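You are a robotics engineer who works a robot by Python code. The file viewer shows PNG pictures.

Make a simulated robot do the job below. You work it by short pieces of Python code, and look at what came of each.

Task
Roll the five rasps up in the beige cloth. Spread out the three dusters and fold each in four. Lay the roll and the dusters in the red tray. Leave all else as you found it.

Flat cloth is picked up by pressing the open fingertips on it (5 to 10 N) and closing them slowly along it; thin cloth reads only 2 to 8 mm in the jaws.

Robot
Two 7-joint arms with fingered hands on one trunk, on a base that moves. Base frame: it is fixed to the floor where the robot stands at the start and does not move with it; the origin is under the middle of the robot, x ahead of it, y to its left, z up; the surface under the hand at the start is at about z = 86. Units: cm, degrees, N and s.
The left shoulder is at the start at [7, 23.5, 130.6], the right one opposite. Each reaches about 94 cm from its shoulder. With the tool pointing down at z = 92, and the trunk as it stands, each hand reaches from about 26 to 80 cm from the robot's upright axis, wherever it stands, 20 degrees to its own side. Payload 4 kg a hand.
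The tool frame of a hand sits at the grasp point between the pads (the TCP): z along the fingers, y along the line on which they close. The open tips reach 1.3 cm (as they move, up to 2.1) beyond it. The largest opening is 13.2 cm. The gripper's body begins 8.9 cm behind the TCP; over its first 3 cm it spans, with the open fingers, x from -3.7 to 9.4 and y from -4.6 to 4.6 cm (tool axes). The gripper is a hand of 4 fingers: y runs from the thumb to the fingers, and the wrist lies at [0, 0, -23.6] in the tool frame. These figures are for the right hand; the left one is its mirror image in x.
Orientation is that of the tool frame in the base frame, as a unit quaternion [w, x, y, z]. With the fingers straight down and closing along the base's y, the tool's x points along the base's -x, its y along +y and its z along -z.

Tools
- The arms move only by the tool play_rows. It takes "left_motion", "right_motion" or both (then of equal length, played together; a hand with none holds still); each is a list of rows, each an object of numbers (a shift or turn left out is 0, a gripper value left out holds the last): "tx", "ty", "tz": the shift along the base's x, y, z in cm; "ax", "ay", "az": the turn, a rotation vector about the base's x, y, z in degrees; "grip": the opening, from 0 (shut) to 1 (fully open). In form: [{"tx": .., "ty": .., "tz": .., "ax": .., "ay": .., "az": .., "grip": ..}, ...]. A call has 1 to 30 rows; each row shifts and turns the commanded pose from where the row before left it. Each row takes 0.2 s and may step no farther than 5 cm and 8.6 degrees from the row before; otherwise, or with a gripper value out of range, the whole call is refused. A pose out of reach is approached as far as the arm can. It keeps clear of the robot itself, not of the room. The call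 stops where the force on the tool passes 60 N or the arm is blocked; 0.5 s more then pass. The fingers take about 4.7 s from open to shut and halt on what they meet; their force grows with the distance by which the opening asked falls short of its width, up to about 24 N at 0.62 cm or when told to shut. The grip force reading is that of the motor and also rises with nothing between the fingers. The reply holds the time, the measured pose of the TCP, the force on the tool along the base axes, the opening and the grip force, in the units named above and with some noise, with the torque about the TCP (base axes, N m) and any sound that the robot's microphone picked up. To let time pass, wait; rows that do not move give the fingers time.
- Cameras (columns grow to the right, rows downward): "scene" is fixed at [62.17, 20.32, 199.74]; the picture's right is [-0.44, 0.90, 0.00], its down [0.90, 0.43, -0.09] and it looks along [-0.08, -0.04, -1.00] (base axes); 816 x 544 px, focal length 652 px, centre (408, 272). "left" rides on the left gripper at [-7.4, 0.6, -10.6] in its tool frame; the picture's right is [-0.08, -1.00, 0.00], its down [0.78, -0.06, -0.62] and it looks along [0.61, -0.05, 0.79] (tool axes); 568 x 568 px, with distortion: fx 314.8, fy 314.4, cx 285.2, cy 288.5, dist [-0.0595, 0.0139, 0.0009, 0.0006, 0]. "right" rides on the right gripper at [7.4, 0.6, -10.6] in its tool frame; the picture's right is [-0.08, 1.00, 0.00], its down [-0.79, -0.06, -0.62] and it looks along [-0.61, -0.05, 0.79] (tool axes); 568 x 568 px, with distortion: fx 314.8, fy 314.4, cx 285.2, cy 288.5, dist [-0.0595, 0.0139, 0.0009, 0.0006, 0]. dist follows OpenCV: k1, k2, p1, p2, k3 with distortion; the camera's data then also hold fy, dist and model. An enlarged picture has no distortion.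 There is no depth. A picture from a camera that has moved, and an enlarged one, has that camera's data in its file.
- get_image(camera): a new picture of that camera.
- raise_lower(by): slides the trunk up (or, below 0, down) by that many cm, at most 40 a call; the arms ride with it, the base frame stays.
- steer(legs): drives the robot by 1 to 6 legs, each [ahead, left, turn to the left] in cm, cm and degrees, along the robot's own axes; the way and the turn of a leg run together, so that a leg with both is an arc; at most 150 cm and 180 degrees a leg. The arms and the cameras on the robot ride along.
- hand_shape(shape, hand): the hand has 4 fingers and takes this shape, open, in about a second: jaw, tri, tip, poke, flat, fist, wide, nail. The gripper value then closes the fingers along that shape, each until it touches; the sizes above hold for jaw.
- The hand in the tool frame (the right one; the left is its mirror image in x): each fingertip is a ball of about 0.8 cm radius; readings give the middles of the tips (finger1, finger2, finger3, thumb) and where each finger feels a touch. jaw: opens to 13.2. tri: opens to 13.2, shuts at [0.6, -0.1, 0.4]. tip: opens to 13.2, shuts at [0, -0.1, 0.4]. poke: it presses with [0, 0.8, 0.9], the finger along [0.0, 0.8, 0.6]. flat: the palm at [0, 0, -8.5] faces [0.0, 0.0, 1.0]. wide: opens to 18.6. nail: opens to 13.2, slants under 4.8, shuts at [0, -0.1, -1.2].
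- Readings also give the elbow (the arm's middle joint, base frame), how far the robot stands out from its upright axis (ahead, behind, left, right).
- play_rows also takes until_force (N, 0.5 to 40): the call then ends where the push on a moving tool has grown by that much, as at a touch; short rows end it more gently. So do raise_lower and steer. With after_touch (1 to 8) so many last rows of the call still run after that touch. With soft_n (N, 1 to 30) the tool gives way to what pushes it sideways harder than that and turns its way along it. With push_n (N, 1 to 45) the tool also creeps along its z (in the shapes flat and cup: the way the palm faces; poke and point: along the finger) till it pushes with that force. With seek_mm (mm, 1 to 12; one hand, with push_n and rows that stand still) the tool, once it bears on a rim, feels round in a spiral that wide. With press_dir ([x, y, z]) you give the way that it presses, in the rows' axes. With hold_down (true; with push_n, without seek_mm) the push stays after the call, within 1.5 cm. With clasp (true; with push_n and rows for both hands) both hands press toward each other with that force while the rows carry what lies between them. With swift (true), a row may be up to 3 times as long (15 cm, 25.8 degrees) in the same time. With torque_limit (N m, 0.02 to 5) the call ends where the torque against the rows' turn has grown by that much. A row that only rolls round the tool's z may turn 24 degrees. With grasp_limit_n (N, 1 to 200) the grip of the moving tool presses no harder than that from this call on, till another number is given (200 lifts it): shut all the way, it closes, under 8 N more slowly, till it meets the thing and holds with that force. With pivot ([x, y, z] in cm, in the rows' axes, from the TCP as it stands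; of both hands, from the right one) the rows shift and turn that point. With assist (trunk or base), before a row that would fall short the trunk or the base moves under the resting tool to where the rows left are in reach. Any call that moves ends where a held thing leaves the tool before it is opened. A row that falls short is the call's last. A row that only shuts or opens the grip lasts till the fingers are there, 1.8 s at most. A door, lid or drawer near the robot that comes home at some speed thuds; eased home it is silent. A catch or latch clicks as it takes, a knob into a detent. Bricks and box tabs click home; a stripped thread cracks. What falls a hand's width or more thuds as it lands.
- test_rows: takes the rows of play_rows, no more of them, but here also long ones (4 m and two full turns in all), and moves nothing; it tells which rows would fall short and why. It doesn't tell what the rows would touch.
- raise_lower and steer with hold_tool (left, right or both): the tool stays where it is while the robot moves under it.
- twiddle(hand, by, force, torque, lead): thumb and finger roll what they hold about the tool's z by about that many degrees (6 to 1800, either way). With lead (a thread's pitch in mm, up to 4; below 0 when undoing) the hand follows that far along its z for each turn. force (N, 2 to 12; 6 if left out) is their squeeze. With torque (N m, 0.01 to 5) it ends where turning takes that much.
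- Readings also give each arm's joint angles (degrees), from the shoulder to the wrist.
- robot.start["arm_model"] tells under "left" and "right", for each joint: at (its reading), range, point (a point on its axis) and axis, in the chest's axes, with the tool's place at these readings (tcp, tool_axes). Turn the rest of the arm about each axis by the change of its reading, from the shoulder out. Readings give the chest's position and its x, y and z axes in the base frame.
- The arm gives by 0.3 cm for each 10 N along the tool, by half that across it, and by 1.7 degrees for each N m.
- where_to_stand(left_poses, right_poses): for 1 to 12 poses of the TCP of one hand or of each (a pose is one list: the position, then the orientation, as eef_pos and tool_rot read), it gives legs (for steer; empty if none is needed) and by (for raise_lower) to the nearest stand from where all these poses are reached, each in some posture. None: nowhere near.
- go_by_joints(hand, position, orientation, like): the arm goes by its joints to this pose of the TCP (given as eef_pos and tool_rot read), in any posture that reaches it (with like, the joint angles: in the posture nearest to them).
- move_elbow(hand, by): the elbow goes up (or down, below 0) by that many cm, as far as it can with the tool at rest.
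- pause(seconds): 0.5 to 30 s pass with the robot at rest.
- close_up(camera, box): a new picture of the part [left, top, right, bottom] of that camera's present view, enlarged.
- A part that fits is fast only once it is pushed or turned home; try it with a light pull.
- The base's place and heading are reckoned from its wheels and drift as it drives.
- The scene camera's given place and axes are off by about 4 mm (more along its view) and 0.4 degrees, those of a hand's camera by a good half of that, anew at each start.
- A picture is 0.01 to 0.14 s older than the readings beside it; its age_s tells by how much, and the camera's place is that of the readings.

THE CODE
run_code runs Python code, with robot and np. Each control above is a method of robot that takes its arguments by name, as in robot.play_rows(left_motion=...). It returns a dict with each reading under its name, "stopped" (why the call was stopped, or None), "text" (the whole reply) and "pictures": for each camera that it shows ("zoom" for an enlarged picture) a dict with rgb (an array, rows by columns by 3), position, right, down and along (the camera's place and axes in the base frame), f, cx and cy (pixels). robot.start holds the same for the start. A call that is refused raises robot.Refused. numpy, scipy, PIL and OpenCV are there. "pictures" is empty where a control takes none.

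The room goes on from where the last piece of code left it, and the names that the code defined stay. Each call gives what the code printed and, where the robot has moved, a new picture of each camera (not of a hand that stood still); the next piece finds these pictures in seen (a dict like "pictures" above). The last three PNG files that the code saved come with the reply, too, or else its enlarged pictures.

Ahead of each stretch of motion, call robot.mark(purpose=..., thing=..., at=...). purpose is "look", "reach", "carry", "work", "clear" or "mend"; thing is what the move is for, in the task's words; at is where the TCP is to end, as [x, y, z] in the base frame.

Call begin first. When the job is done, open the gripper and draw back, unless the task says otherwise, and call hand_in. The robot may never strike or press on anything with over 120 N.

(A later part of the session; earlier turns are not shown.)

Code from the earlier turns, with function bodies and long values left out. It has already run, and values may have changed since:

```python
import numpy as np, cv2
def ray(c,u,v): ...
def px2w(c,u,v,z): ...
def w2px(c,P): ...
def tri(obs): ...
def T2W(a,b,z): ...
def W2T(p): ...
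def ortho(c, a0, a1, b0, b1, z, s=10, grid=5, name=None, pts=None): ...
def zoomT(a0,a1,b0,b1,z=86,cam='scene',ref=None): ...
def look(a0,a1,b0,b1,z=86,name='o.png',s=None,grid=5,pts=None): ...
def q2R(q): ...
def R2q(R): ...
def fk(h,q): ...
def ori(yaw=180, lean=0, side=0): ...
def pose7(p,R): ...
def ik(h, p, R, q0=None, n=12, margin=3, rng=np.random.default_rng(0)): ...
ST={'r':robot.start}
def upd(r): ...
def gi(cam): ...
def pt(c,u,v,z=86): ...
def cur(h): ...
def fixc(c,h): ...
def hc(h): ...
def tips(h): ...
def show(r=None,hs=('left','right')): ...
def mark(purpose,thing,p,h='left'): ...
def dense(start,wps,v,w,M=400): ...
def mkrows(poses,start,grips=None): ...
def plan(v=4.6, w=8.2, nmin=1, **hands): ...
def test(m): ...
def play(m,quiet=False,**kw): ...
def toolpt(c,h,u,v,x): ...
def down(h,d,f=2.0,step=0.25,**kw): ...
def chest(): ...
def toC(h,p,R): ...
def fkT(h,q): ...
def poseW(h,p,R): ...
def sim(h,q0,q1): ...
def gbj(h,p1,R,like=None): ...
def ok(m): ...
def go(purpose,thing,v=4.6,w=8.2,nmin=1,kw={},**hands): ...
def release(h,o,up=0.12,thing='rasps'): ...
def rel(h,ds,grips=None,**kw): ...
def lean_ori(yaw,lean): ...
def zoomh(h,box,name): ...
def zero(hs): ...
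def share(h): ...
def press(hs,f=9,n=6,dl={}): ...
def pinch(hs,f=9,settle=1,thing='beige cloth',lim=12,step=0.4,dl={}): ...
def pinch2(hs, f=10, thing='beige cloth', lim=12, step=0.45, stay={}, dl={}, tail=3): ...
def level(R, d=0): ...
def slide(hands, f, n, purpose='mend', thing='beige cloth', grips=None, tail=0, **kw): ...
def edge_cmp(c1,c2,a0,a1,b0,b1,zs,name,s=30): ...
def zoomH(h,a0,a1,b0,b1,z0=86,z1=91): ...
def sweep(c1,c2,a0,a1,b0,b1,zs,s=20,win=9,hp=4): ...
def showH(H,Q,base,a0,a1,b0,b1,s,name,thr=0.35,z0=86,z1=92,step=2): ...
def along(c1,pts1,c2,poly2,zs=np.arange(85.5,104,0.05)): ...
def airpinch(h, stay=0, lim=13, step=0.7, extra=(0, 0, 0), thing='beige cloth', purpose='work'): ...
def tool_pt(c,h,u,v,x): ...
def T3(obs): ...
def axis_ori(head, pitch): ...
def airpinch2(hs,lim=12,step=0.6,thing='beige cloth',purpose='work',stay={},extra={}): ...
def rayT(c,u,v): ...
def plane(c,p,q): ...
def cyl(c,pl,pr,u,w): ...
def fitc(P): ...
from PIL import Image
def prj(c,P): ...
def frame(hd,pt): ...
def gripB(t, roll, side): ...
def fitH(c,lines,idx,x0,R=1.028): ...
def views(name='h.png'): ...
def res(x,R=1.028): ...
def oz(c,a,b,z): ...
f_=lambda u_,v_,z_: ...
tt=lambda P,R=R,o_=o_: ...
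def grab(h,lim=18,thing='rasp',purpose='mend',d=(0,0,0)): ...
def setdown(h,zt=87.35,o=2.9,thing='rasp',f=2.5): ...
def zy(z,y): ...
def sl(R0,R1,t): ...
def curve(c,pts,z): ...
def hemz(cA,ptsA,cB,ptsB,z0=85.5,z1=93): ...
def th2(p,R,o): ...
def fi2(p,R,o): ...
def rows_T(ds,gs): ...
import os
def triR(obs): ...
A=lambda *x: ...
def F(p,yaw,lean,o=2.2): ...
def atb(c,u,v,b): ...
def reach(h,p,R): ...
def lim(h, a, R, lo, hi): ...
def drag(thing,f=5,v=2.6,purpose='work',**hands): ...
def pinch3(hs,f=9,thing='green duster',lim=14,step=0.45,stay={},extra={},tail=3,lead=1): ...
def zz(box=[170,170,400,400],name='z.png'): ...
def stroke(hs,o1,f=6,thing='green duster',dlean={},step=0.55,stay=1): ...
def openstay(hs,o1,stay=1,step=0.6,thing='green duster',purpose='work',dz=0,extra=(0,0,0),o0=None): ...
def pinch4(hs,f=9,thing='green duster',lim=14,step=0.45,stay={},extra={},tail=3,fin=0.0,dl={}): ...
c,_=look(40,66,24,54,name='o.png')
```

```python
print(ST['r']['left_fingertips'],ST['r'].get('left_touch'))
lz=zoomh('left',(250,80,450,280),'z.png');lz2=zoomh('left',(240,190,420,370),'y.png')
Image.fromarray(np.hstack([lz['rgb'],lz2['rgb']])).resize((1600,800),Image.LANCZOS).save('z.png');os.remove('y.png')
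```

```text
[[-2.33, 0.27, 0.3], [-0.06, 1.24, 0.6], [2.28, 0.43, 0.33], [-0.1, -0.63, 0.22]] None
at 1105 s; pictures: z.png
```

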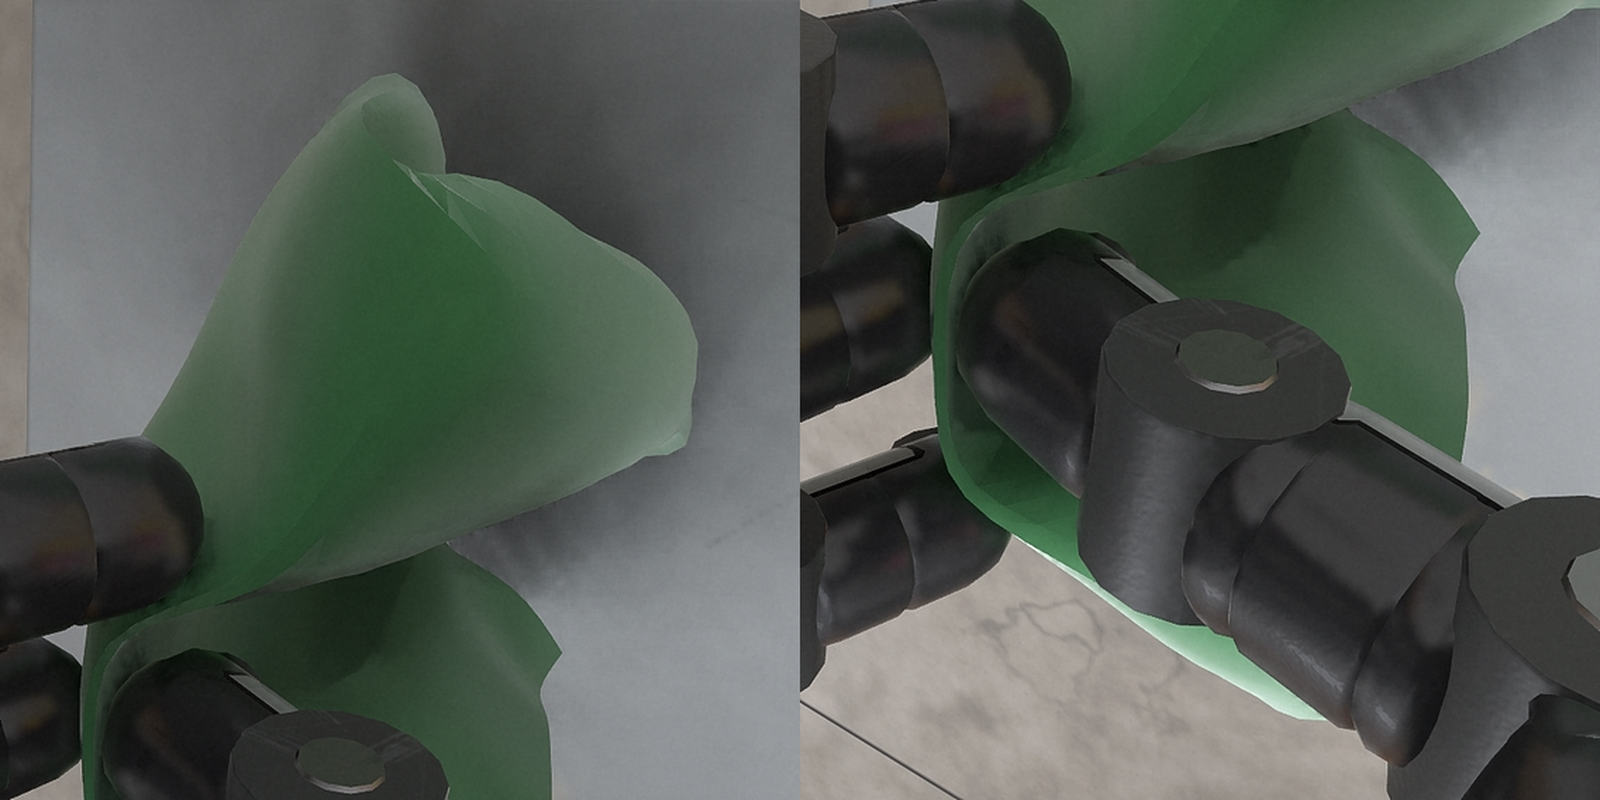

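```python
print([reach('left',A(52.7,b,z),ori(270,0,20)) for b,z in ((42,101),(35,94),(27,88))])
go('work','green duster',v=2.5,w=8.2,left=[(A(53.5,42,102),ori(150,-2,15),None),(A(53.5,42,102),ori(210,-2,12),None),(A(52.7,42,101),ori(270,0,20),None)])
lz=zoomh('left',(0,0,568,568),'z.png');c,_=look(40,66,24,54,name='o.png')
```

```text
[False, False, False]
t 1110.7 stopped None chest [ 13.04  10.96 130.67]
  left T [ 52.78  42.09 101.07] y [ 0.   -0.94 -0.33] z [-0.01  0.33 -0.94] F [-0.34 -0.12 -0.1 ] open 0.1 gf 14.4 q [ 126.   41. -136.  132.  -77.    4.   80.]
  >> left joints allow a turn about the tool's z of: [250.0, -90.0]
at 1111 s; pictures: scene, left, z.png, o.png
```

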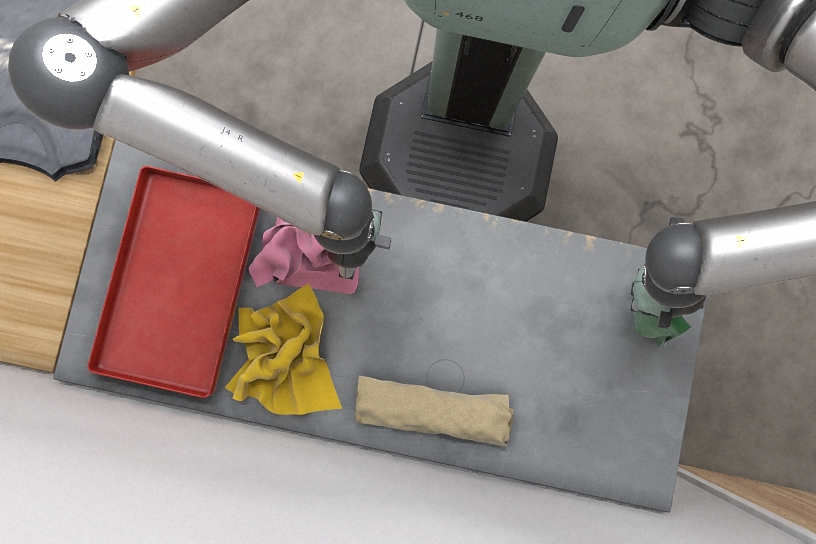

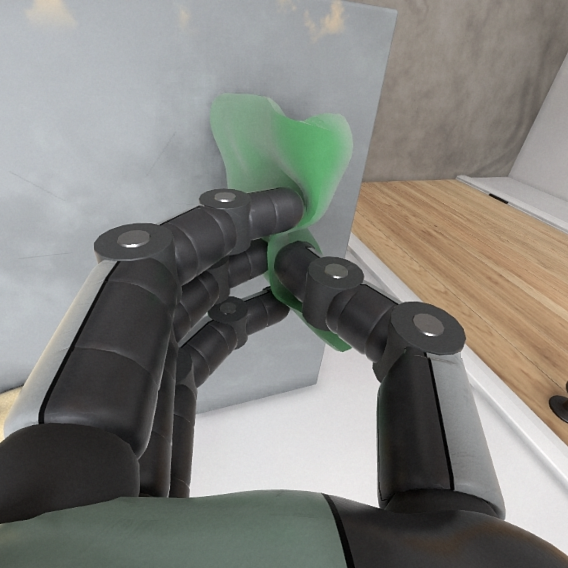

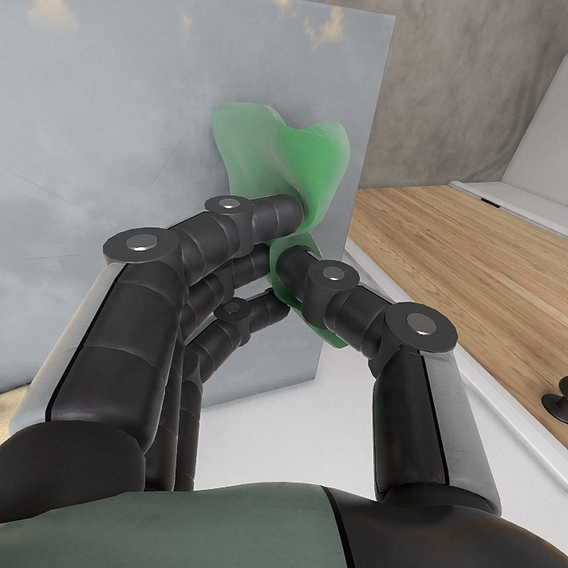

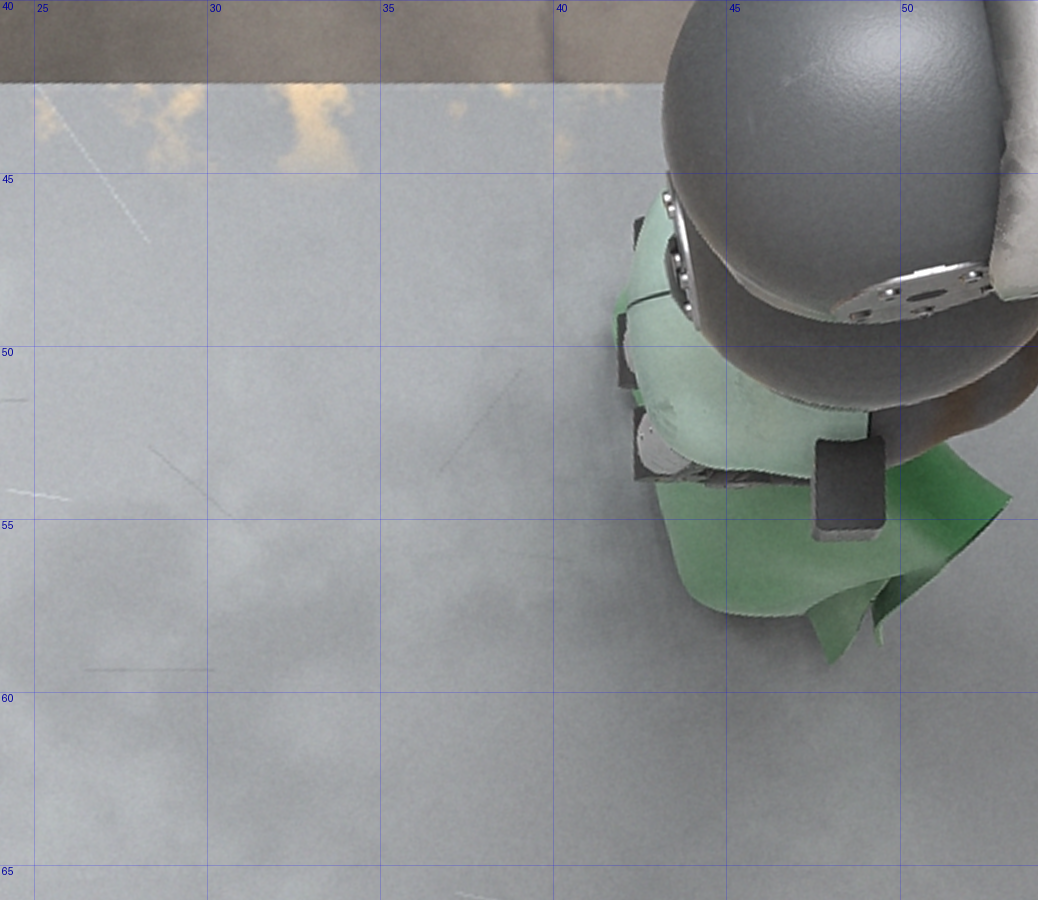

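```python
l_=hc('left')
for z in (87,88,89,90): print(z,W2T(px2w(l_,215,96,z)).round(1) if False else px2w(l_,215,96,z))
go('work','green duster',v=1.8,left=[(A(52.7,41.5,99.3),ori(270,0,24),None),(A(52.7,37.5,96.3),ori(270,0,27),None),(A(52.7,34,93.6),ori(270,0,27),None)])
lz=zoomh('left',(60,0,500,440),'z.png');c,_=look(40,66,24,54,name='o.png')
```

```text
87 [36.95 51.79 87.  ]
88 [36.88 51.62 88.  ]
89 [36.81 51.44 89.  ]
90 [36.74 51.26 90.  ]
t 1113.5 stopped None chest [ 13.08  10.87 130.7 ]
  left T [52.64 33.83 93.58] y [-0.   -0.89 -0.45] z [-0.    0.45 -0.89] F [-0.39  0.09  0.3 ] open 0.1 gf 14.2 q [ 112.   15. -135.  124.  -73.    2.   99.]
  >> left joints allow a turn about the tool's z of: [270.0, -70.0]
at 1114 s; pictures: scene, left, z.png, o.png
```

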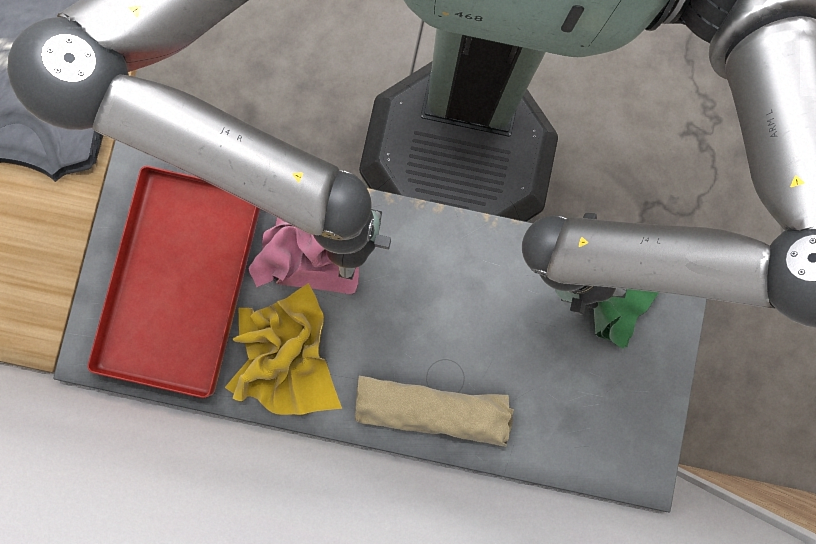

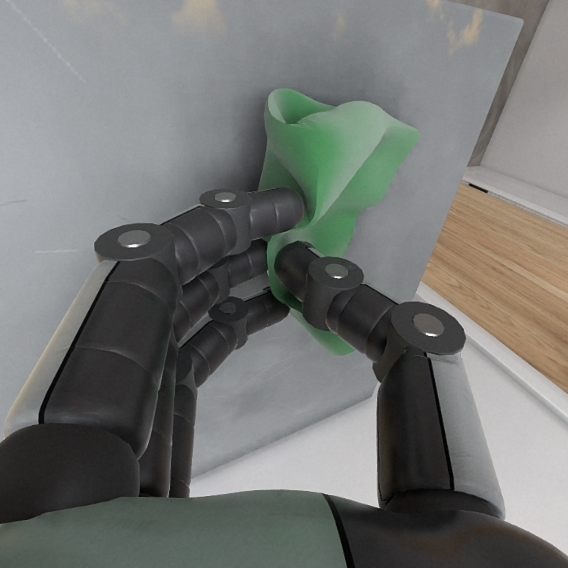

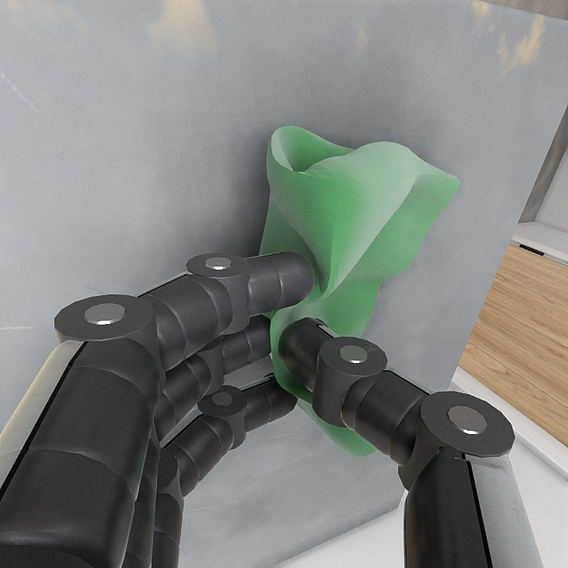

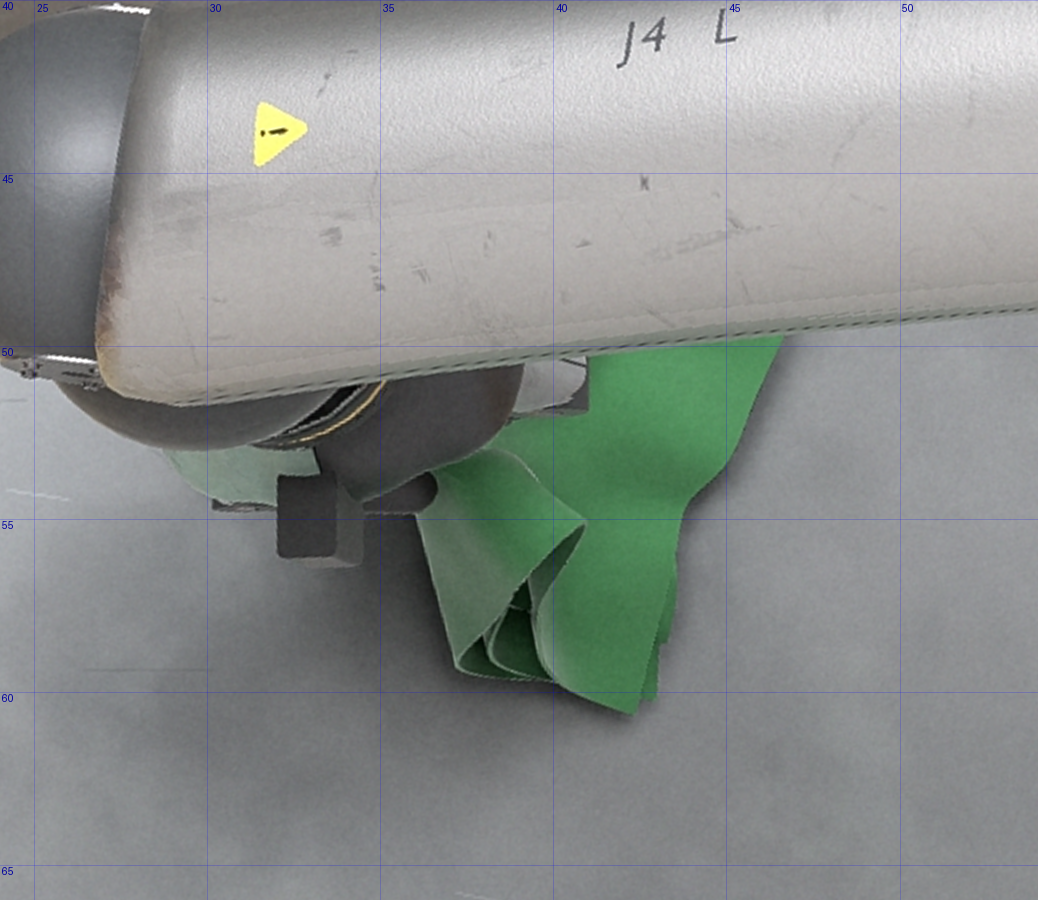

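```python
go('work','green duster',v=1.6,left=[(A(52.7,30,90.6),ori(270,0,27),None),(A(52.7,26.5,88.3),ori(270,0,27),None)])
print(tips('left'))
lz=zoomh('left',(100,20,540,460),'z.png');c,_=look(40,66,20,50,name='o.png')
```

```text
t 1115.9 stopped None chest [ 13.06  10.83 130.52]
  left T [52.69 26.55 88.37] y [-0.   -0.89 -0.45] z [-0.    0.45 -0.89] F [-0.2   0.46  0.7 ] open 0.1 gf 13.2 q [ 103.    3. -133.  113.  -72.    3.  104.]
  >> left joints allow a turn about the tool's z of: [280.0, -70.0]
[[50.35 26.5  88.  ]
 [52.63 25.72 87.27]
 [54.91 26.33 87.97]
 [52.63 27.18 88.57]]
at 1116 s; pictures: scene, left, z.png, o.png
```

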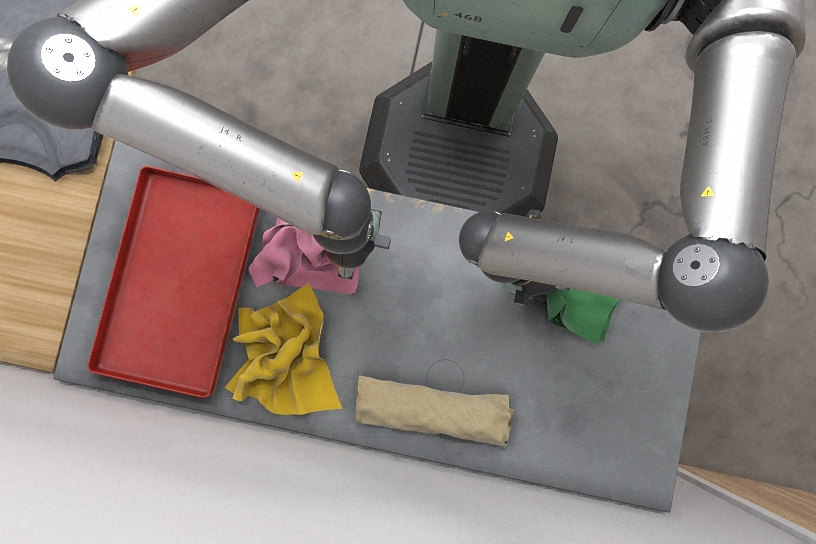

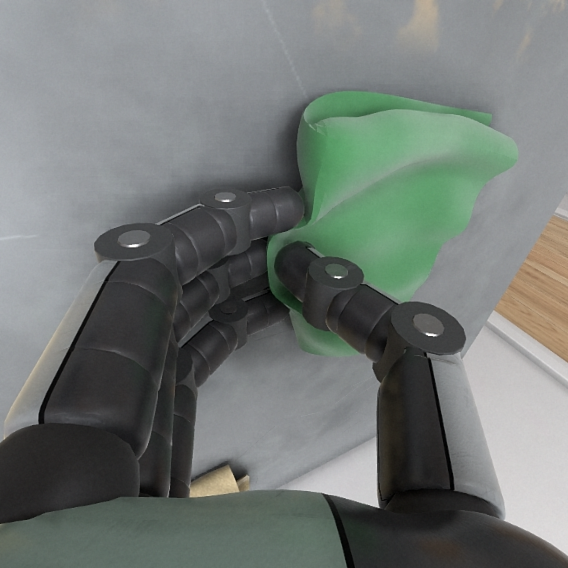

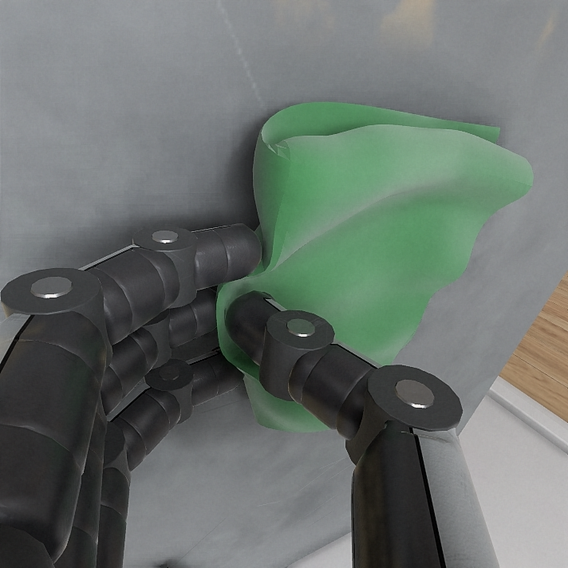

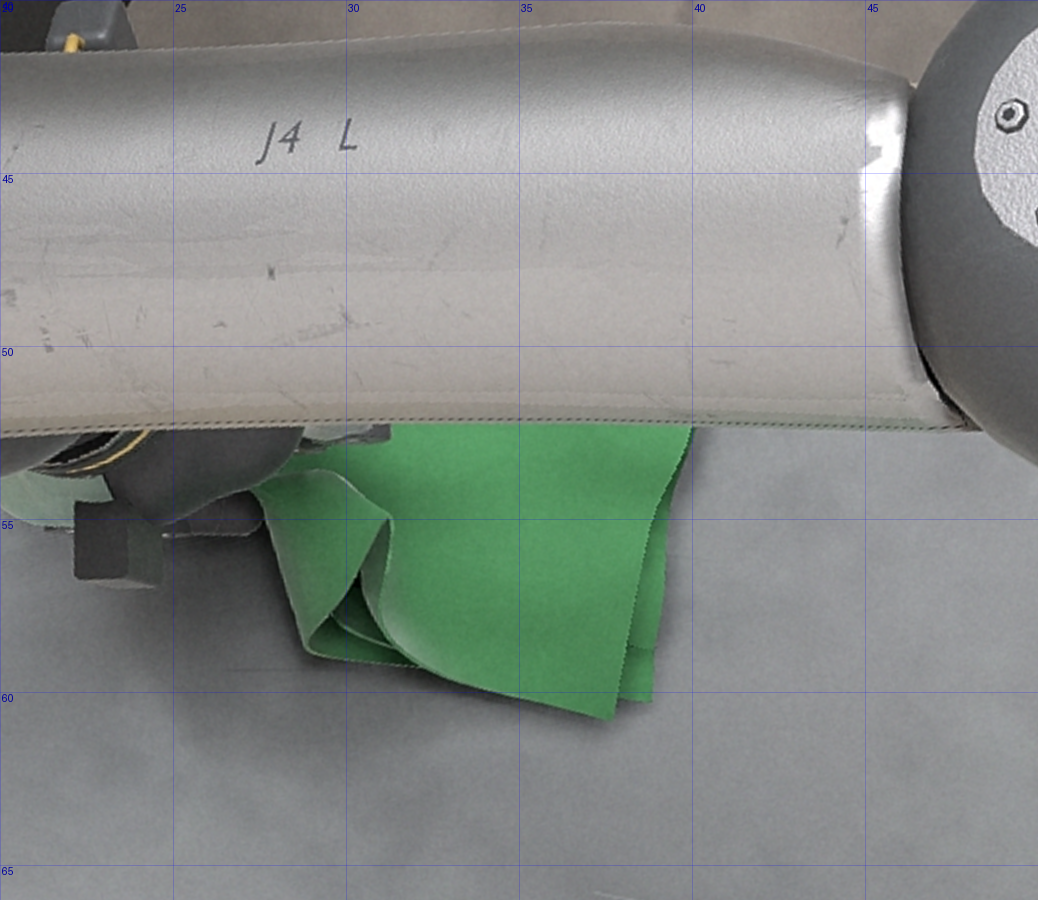

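```python
R1=ori(270,0,20);R2=ori(270,0,8)
go('clear','green duster',v=0.8,w=3,nmin=10,left=[(th2(A(52.7,26.9,88.75),R1,2.2),R1,2.2),(th2(A(52.7,26.0,88.6),ori(270,0,12),4),ori(270,0,12),4),(th2(A(52.7,24.0,88.4),R2,4),R2,4)])
print(tips('left'))
lz=zoomh('left',(100,20,540,460),'z.png');c,_=look(40,66,20,50,name='o.png')
```

```text
t 1118.2 stopped None chest [ 13.07  10.87 130.65]
  left T [52.69 21.06 88.39] y [ 0.   -0.99 -0.14] z [ 0.    0.14 -0.99] F [-0.78  0.19  0.1 ] open 4.0 gf 0.0 q [ 101.   15. -125.  118.  -65.   -4.   99.]
  >> left joints allow a turn about the tool's z of: [270.0, -70.0]
[[50.35 18.36 87.49]
 [52.72 18.44 87.52]
 [54.99 18.38 87.51]
 [52.59 24.1  88.46]]
at 1118 s; pictures: scene, left, z.png, o.png
```

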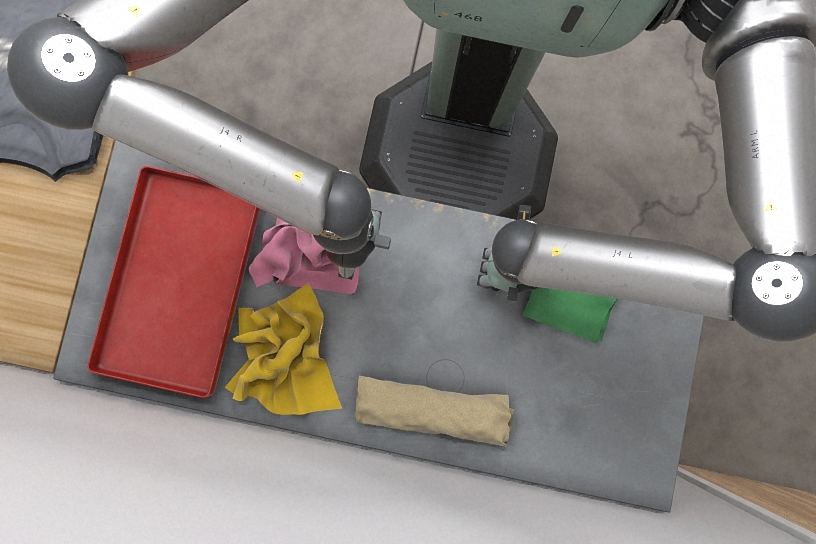

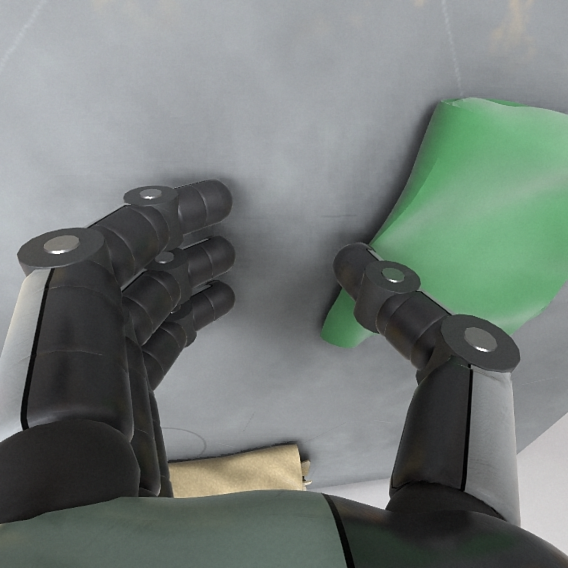

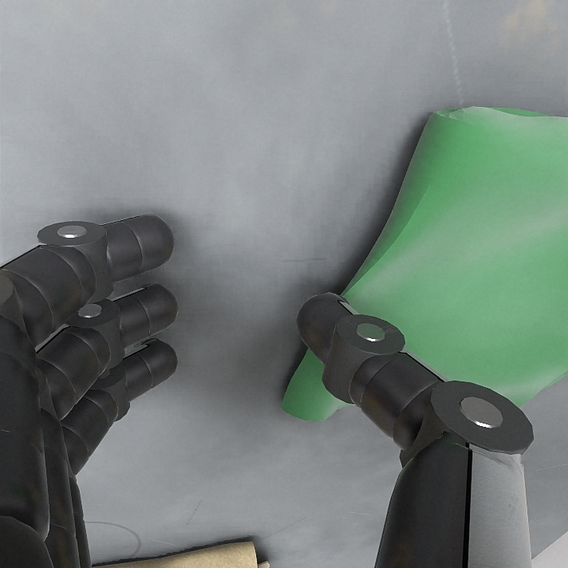

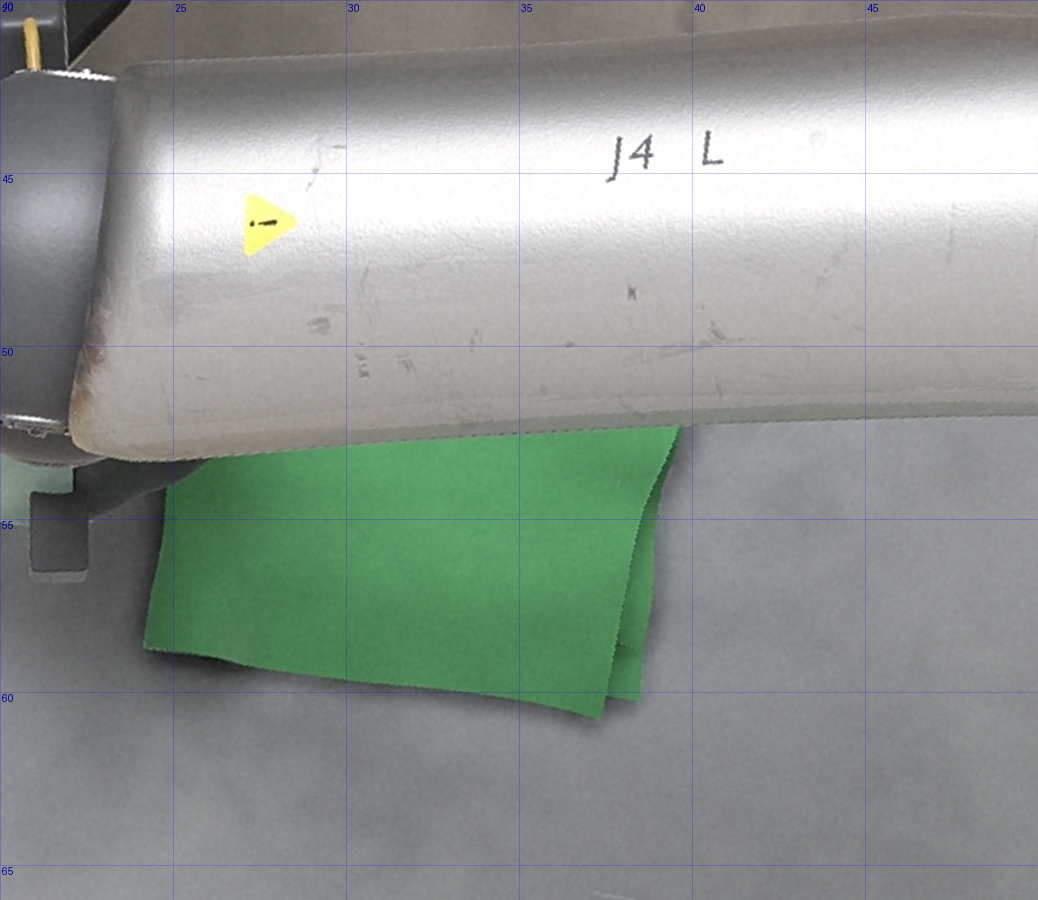

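```python
r_=hc('right');ortho(r_,40,70,-30,2,86.3,s=28,grid=2,name='o.png')
c,_=look(40,86,-30,4,name='y.png',grid=2)
```

```text
at 1118 s; pictures: o.png, y.png
```

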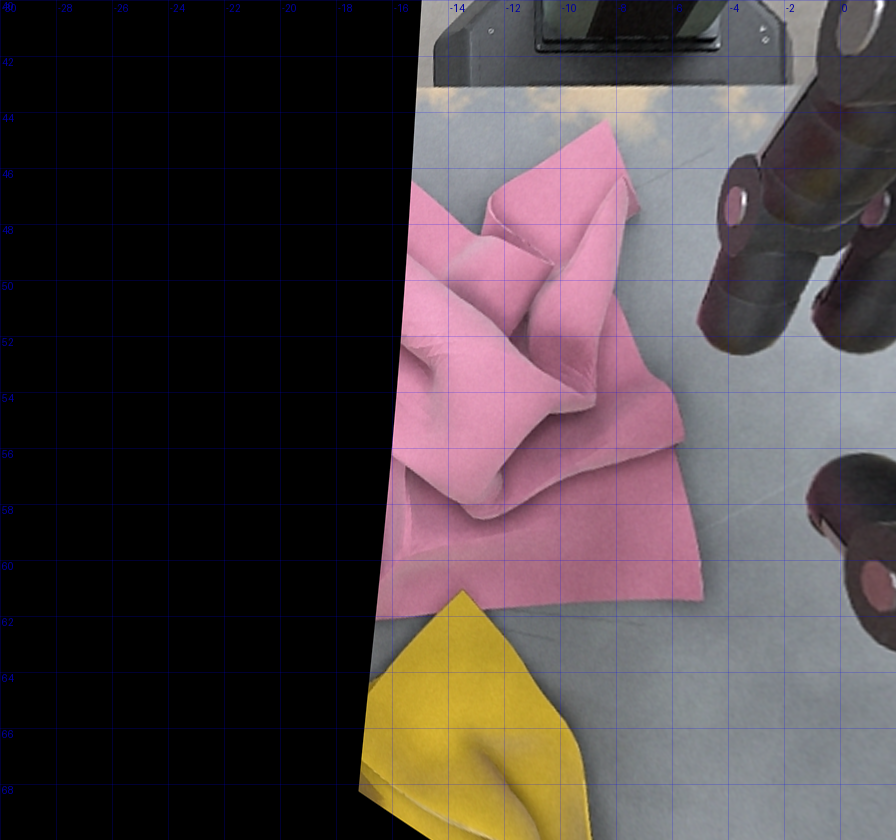

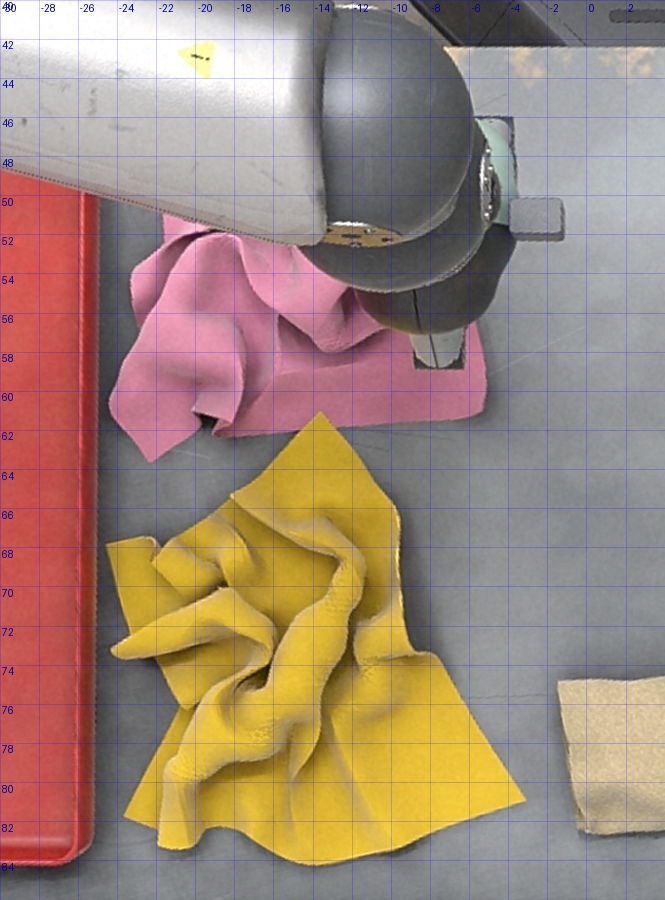

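```python
Rt=ori(270,0,-18)
pt=th2(A(60.0,-6.4,88.0),Rt,1.8);print(pt)
go('reach','pink duster',left=[(A(53.5,19,91.5),ori(270,0,4),1.8),(A(58,3,93),ori(270,0,-12),1.8),(pt+A(0,0.3,1.5),Rt,1.8),(pt,Rt,1.8)],
   right=[(A(52,-16,98),None,None),(A(50,-24,98),None,None)])
print(tips('left'))
l_=hc('left');ortho(l_,50,70,-18,4,86.2,s=36,grid=2,name='y.png',pts=[t[:2] for t in tips('left')]);c,_=look(40,76,-28,46,name='o.png')
```

```text
[60.   -8.04 88.95]
t 1121.3 stopped None chest [ 13.05  10.7  130.69]
  left T [60.03 -8.11 88.86] y [-0.   -0.95  0.31] z [-0.   -0.31 -0.95] F [-0.39 -0.32  0.2 ] open 1.8 gf 0.1 q [  91.   -5. -114.   83.  -48.    4.   89.]
  right T [ 50.04 -24.01  98.06] y [-1.    0.    0.01] z [-0.01 -0.   -1.  ] F [-0.19  0.05  0.9 ] open 1.73 gf 0.1 q [ 123.   68. -131.  134.  -75.    2.  -28.]
  >> left joints allow a turn about the tool's z of: [290.0, -100.0] | right joints allow a turn about the tool's z of: [200.0, -140.0]
[[57.71 -9.88 88.89]
 [59.98 -9.83 88.97]
 [62.32 -9.92 88.77]
 [60.07 -6.5  88.05]]
at 1121 s; pictures: scene, right, left, y.png, o.png
```

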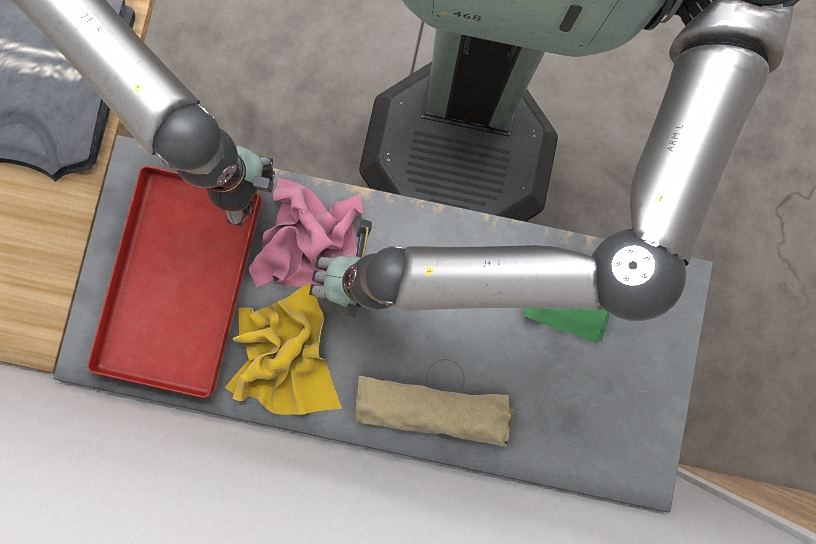

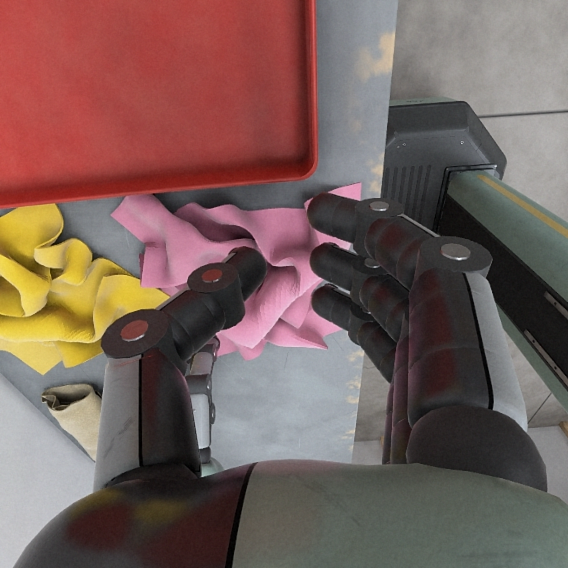

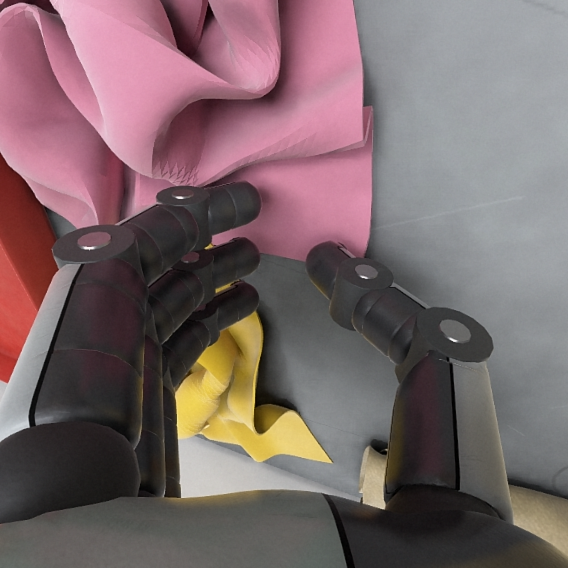

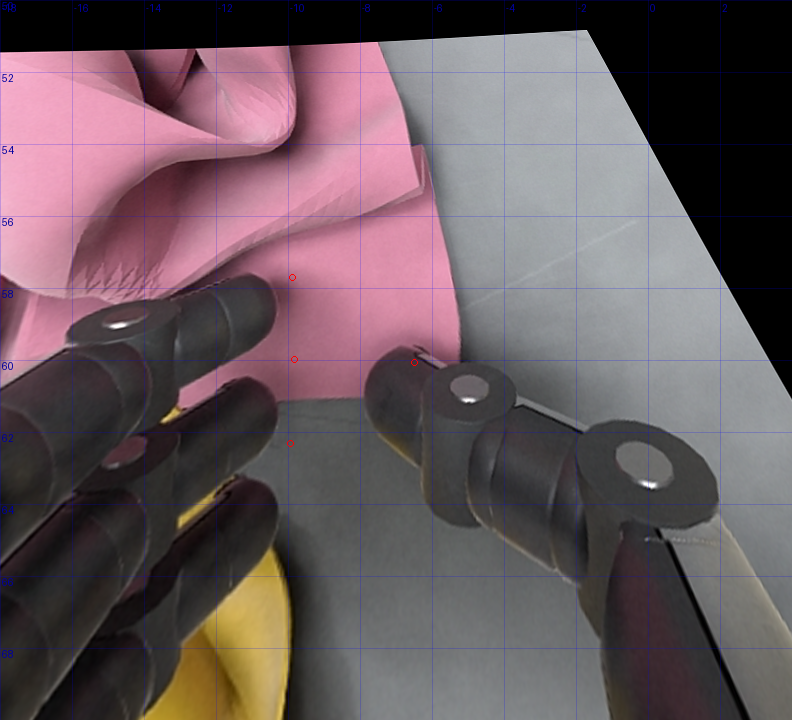

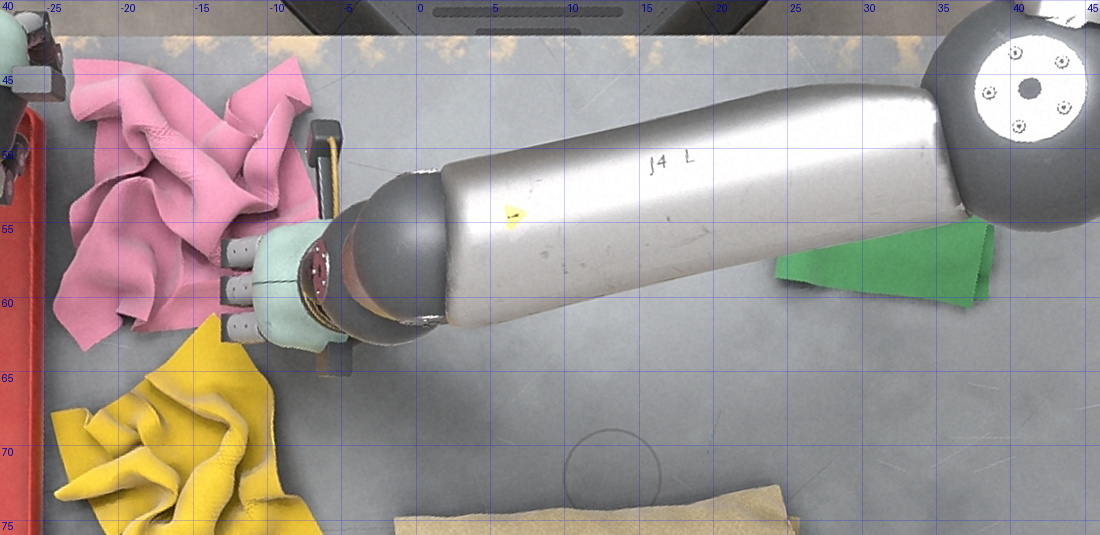

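```python
go('reach','pink duster',v=1.2,left=[(th2(A(59.6,-6.6,87.05),Rt,1.8),Rt,1.8)])
zero(['left']);mark('work','pink duster',cur('left')[0],'left')
press(['left'],f=7,n=5)
p=cur('left')[0];t=tips('left')[3];d=p-t;print(t)
drag('pink duster',f=7,v=2.2,left=[(58.3+d[0],0+d[1],270),(61+d[0],9+d[1],270),(69.2+d[0],19.2+d[1],270)])
print(tips('left'))
c,_=look(40,86,-28,46,name='o.png')
```

```text
t 1122.0 stopped None chest [ 13.05  10.68 130.69]
  left T [59.55 -8.25 88.02] y [ 0.01 -0.95  0.31] z [-0.   -0.31 -0.95] F [-0.32 -0.03  0.  ] open 1.8 gf 0.1 q [  90.   -5. -114.   83.  -48.    3.   90.]
  >> left joints allow a turn about the tool's z of: [290.0, -110.0]
left thumb share,F,x (1.16, 8.5, -0.5) z 87.8 tips z [0.53 0.43 0.64 0.25] [0.17, 0.04, 0.02] None
[59.58 -6.78 87.04]
t 1127.2 stopped None chest [ 12.66  10.67 130.7 ]
  left T [69.23 16.76 87.83] y [-0.01 -0.95  0.31] z [ 0.   -0.31 -0.95] F [-4.4  -5.01 24.9 ] open 1.96 gf 0.1 q [  93.   26. -119.   88.  -46.   11.   64.]
  >> left joints allow a turn about the tool's z of: [250.0, -120.0]
[[66.91 14.99 87.84]
 [69.18 15.03 87.94]
 [71.52 14.94 87.76]
 [69.26 18.54 86.92]]
at 1127 s; pictures: scene, left, o.png
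```

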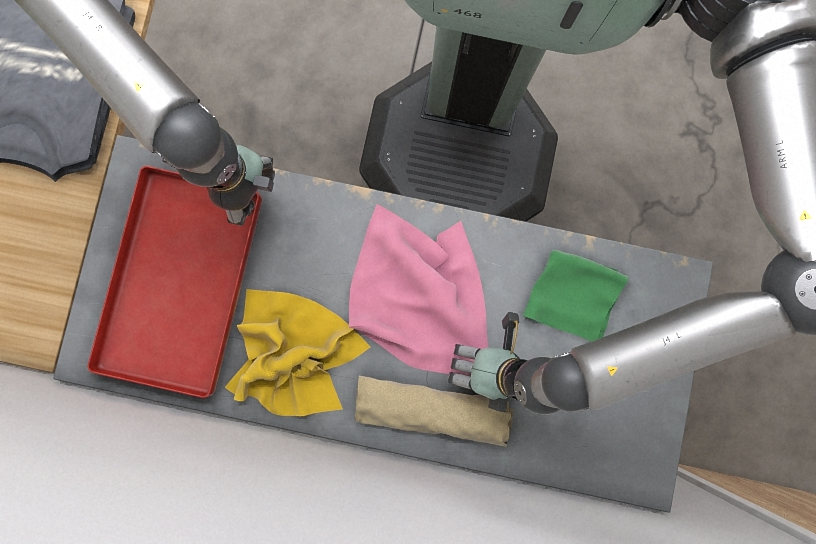

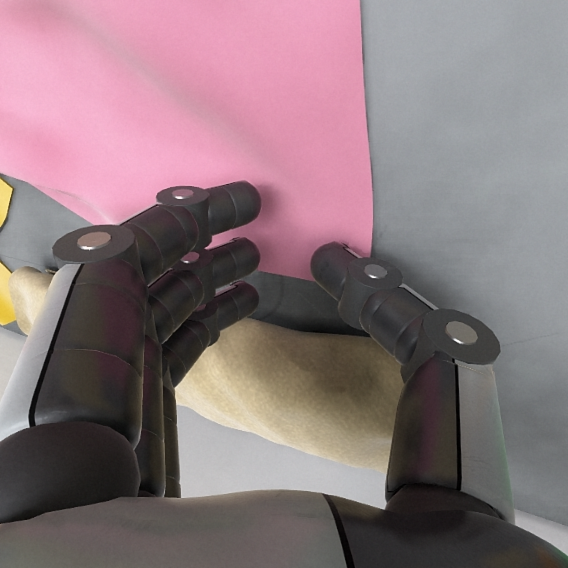

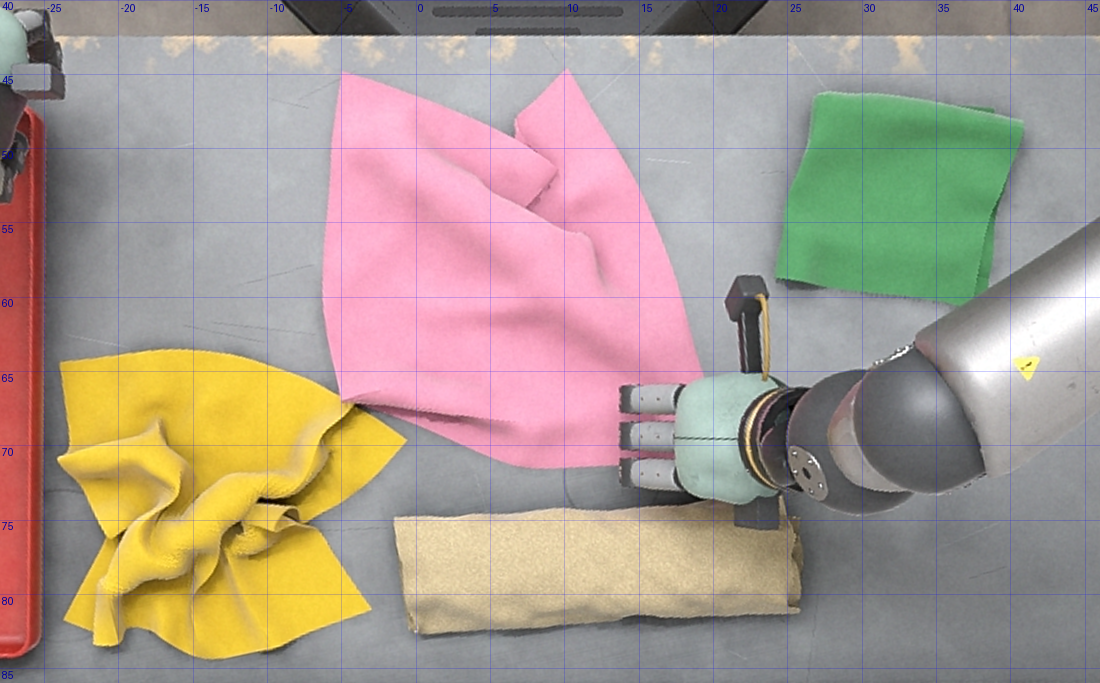

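```python
c,_=look(60,76,-12,10,name='o.png',grid=2)
lz=zoomh('left',(0,100,180,280),'z.png')
r_=hc('right');ortho(r_,56,80,-16,10,86.3,s=36,grid=2,name='y.png')
```

```text
at 1127 s; pictures: o.png, z.png, y.png
```

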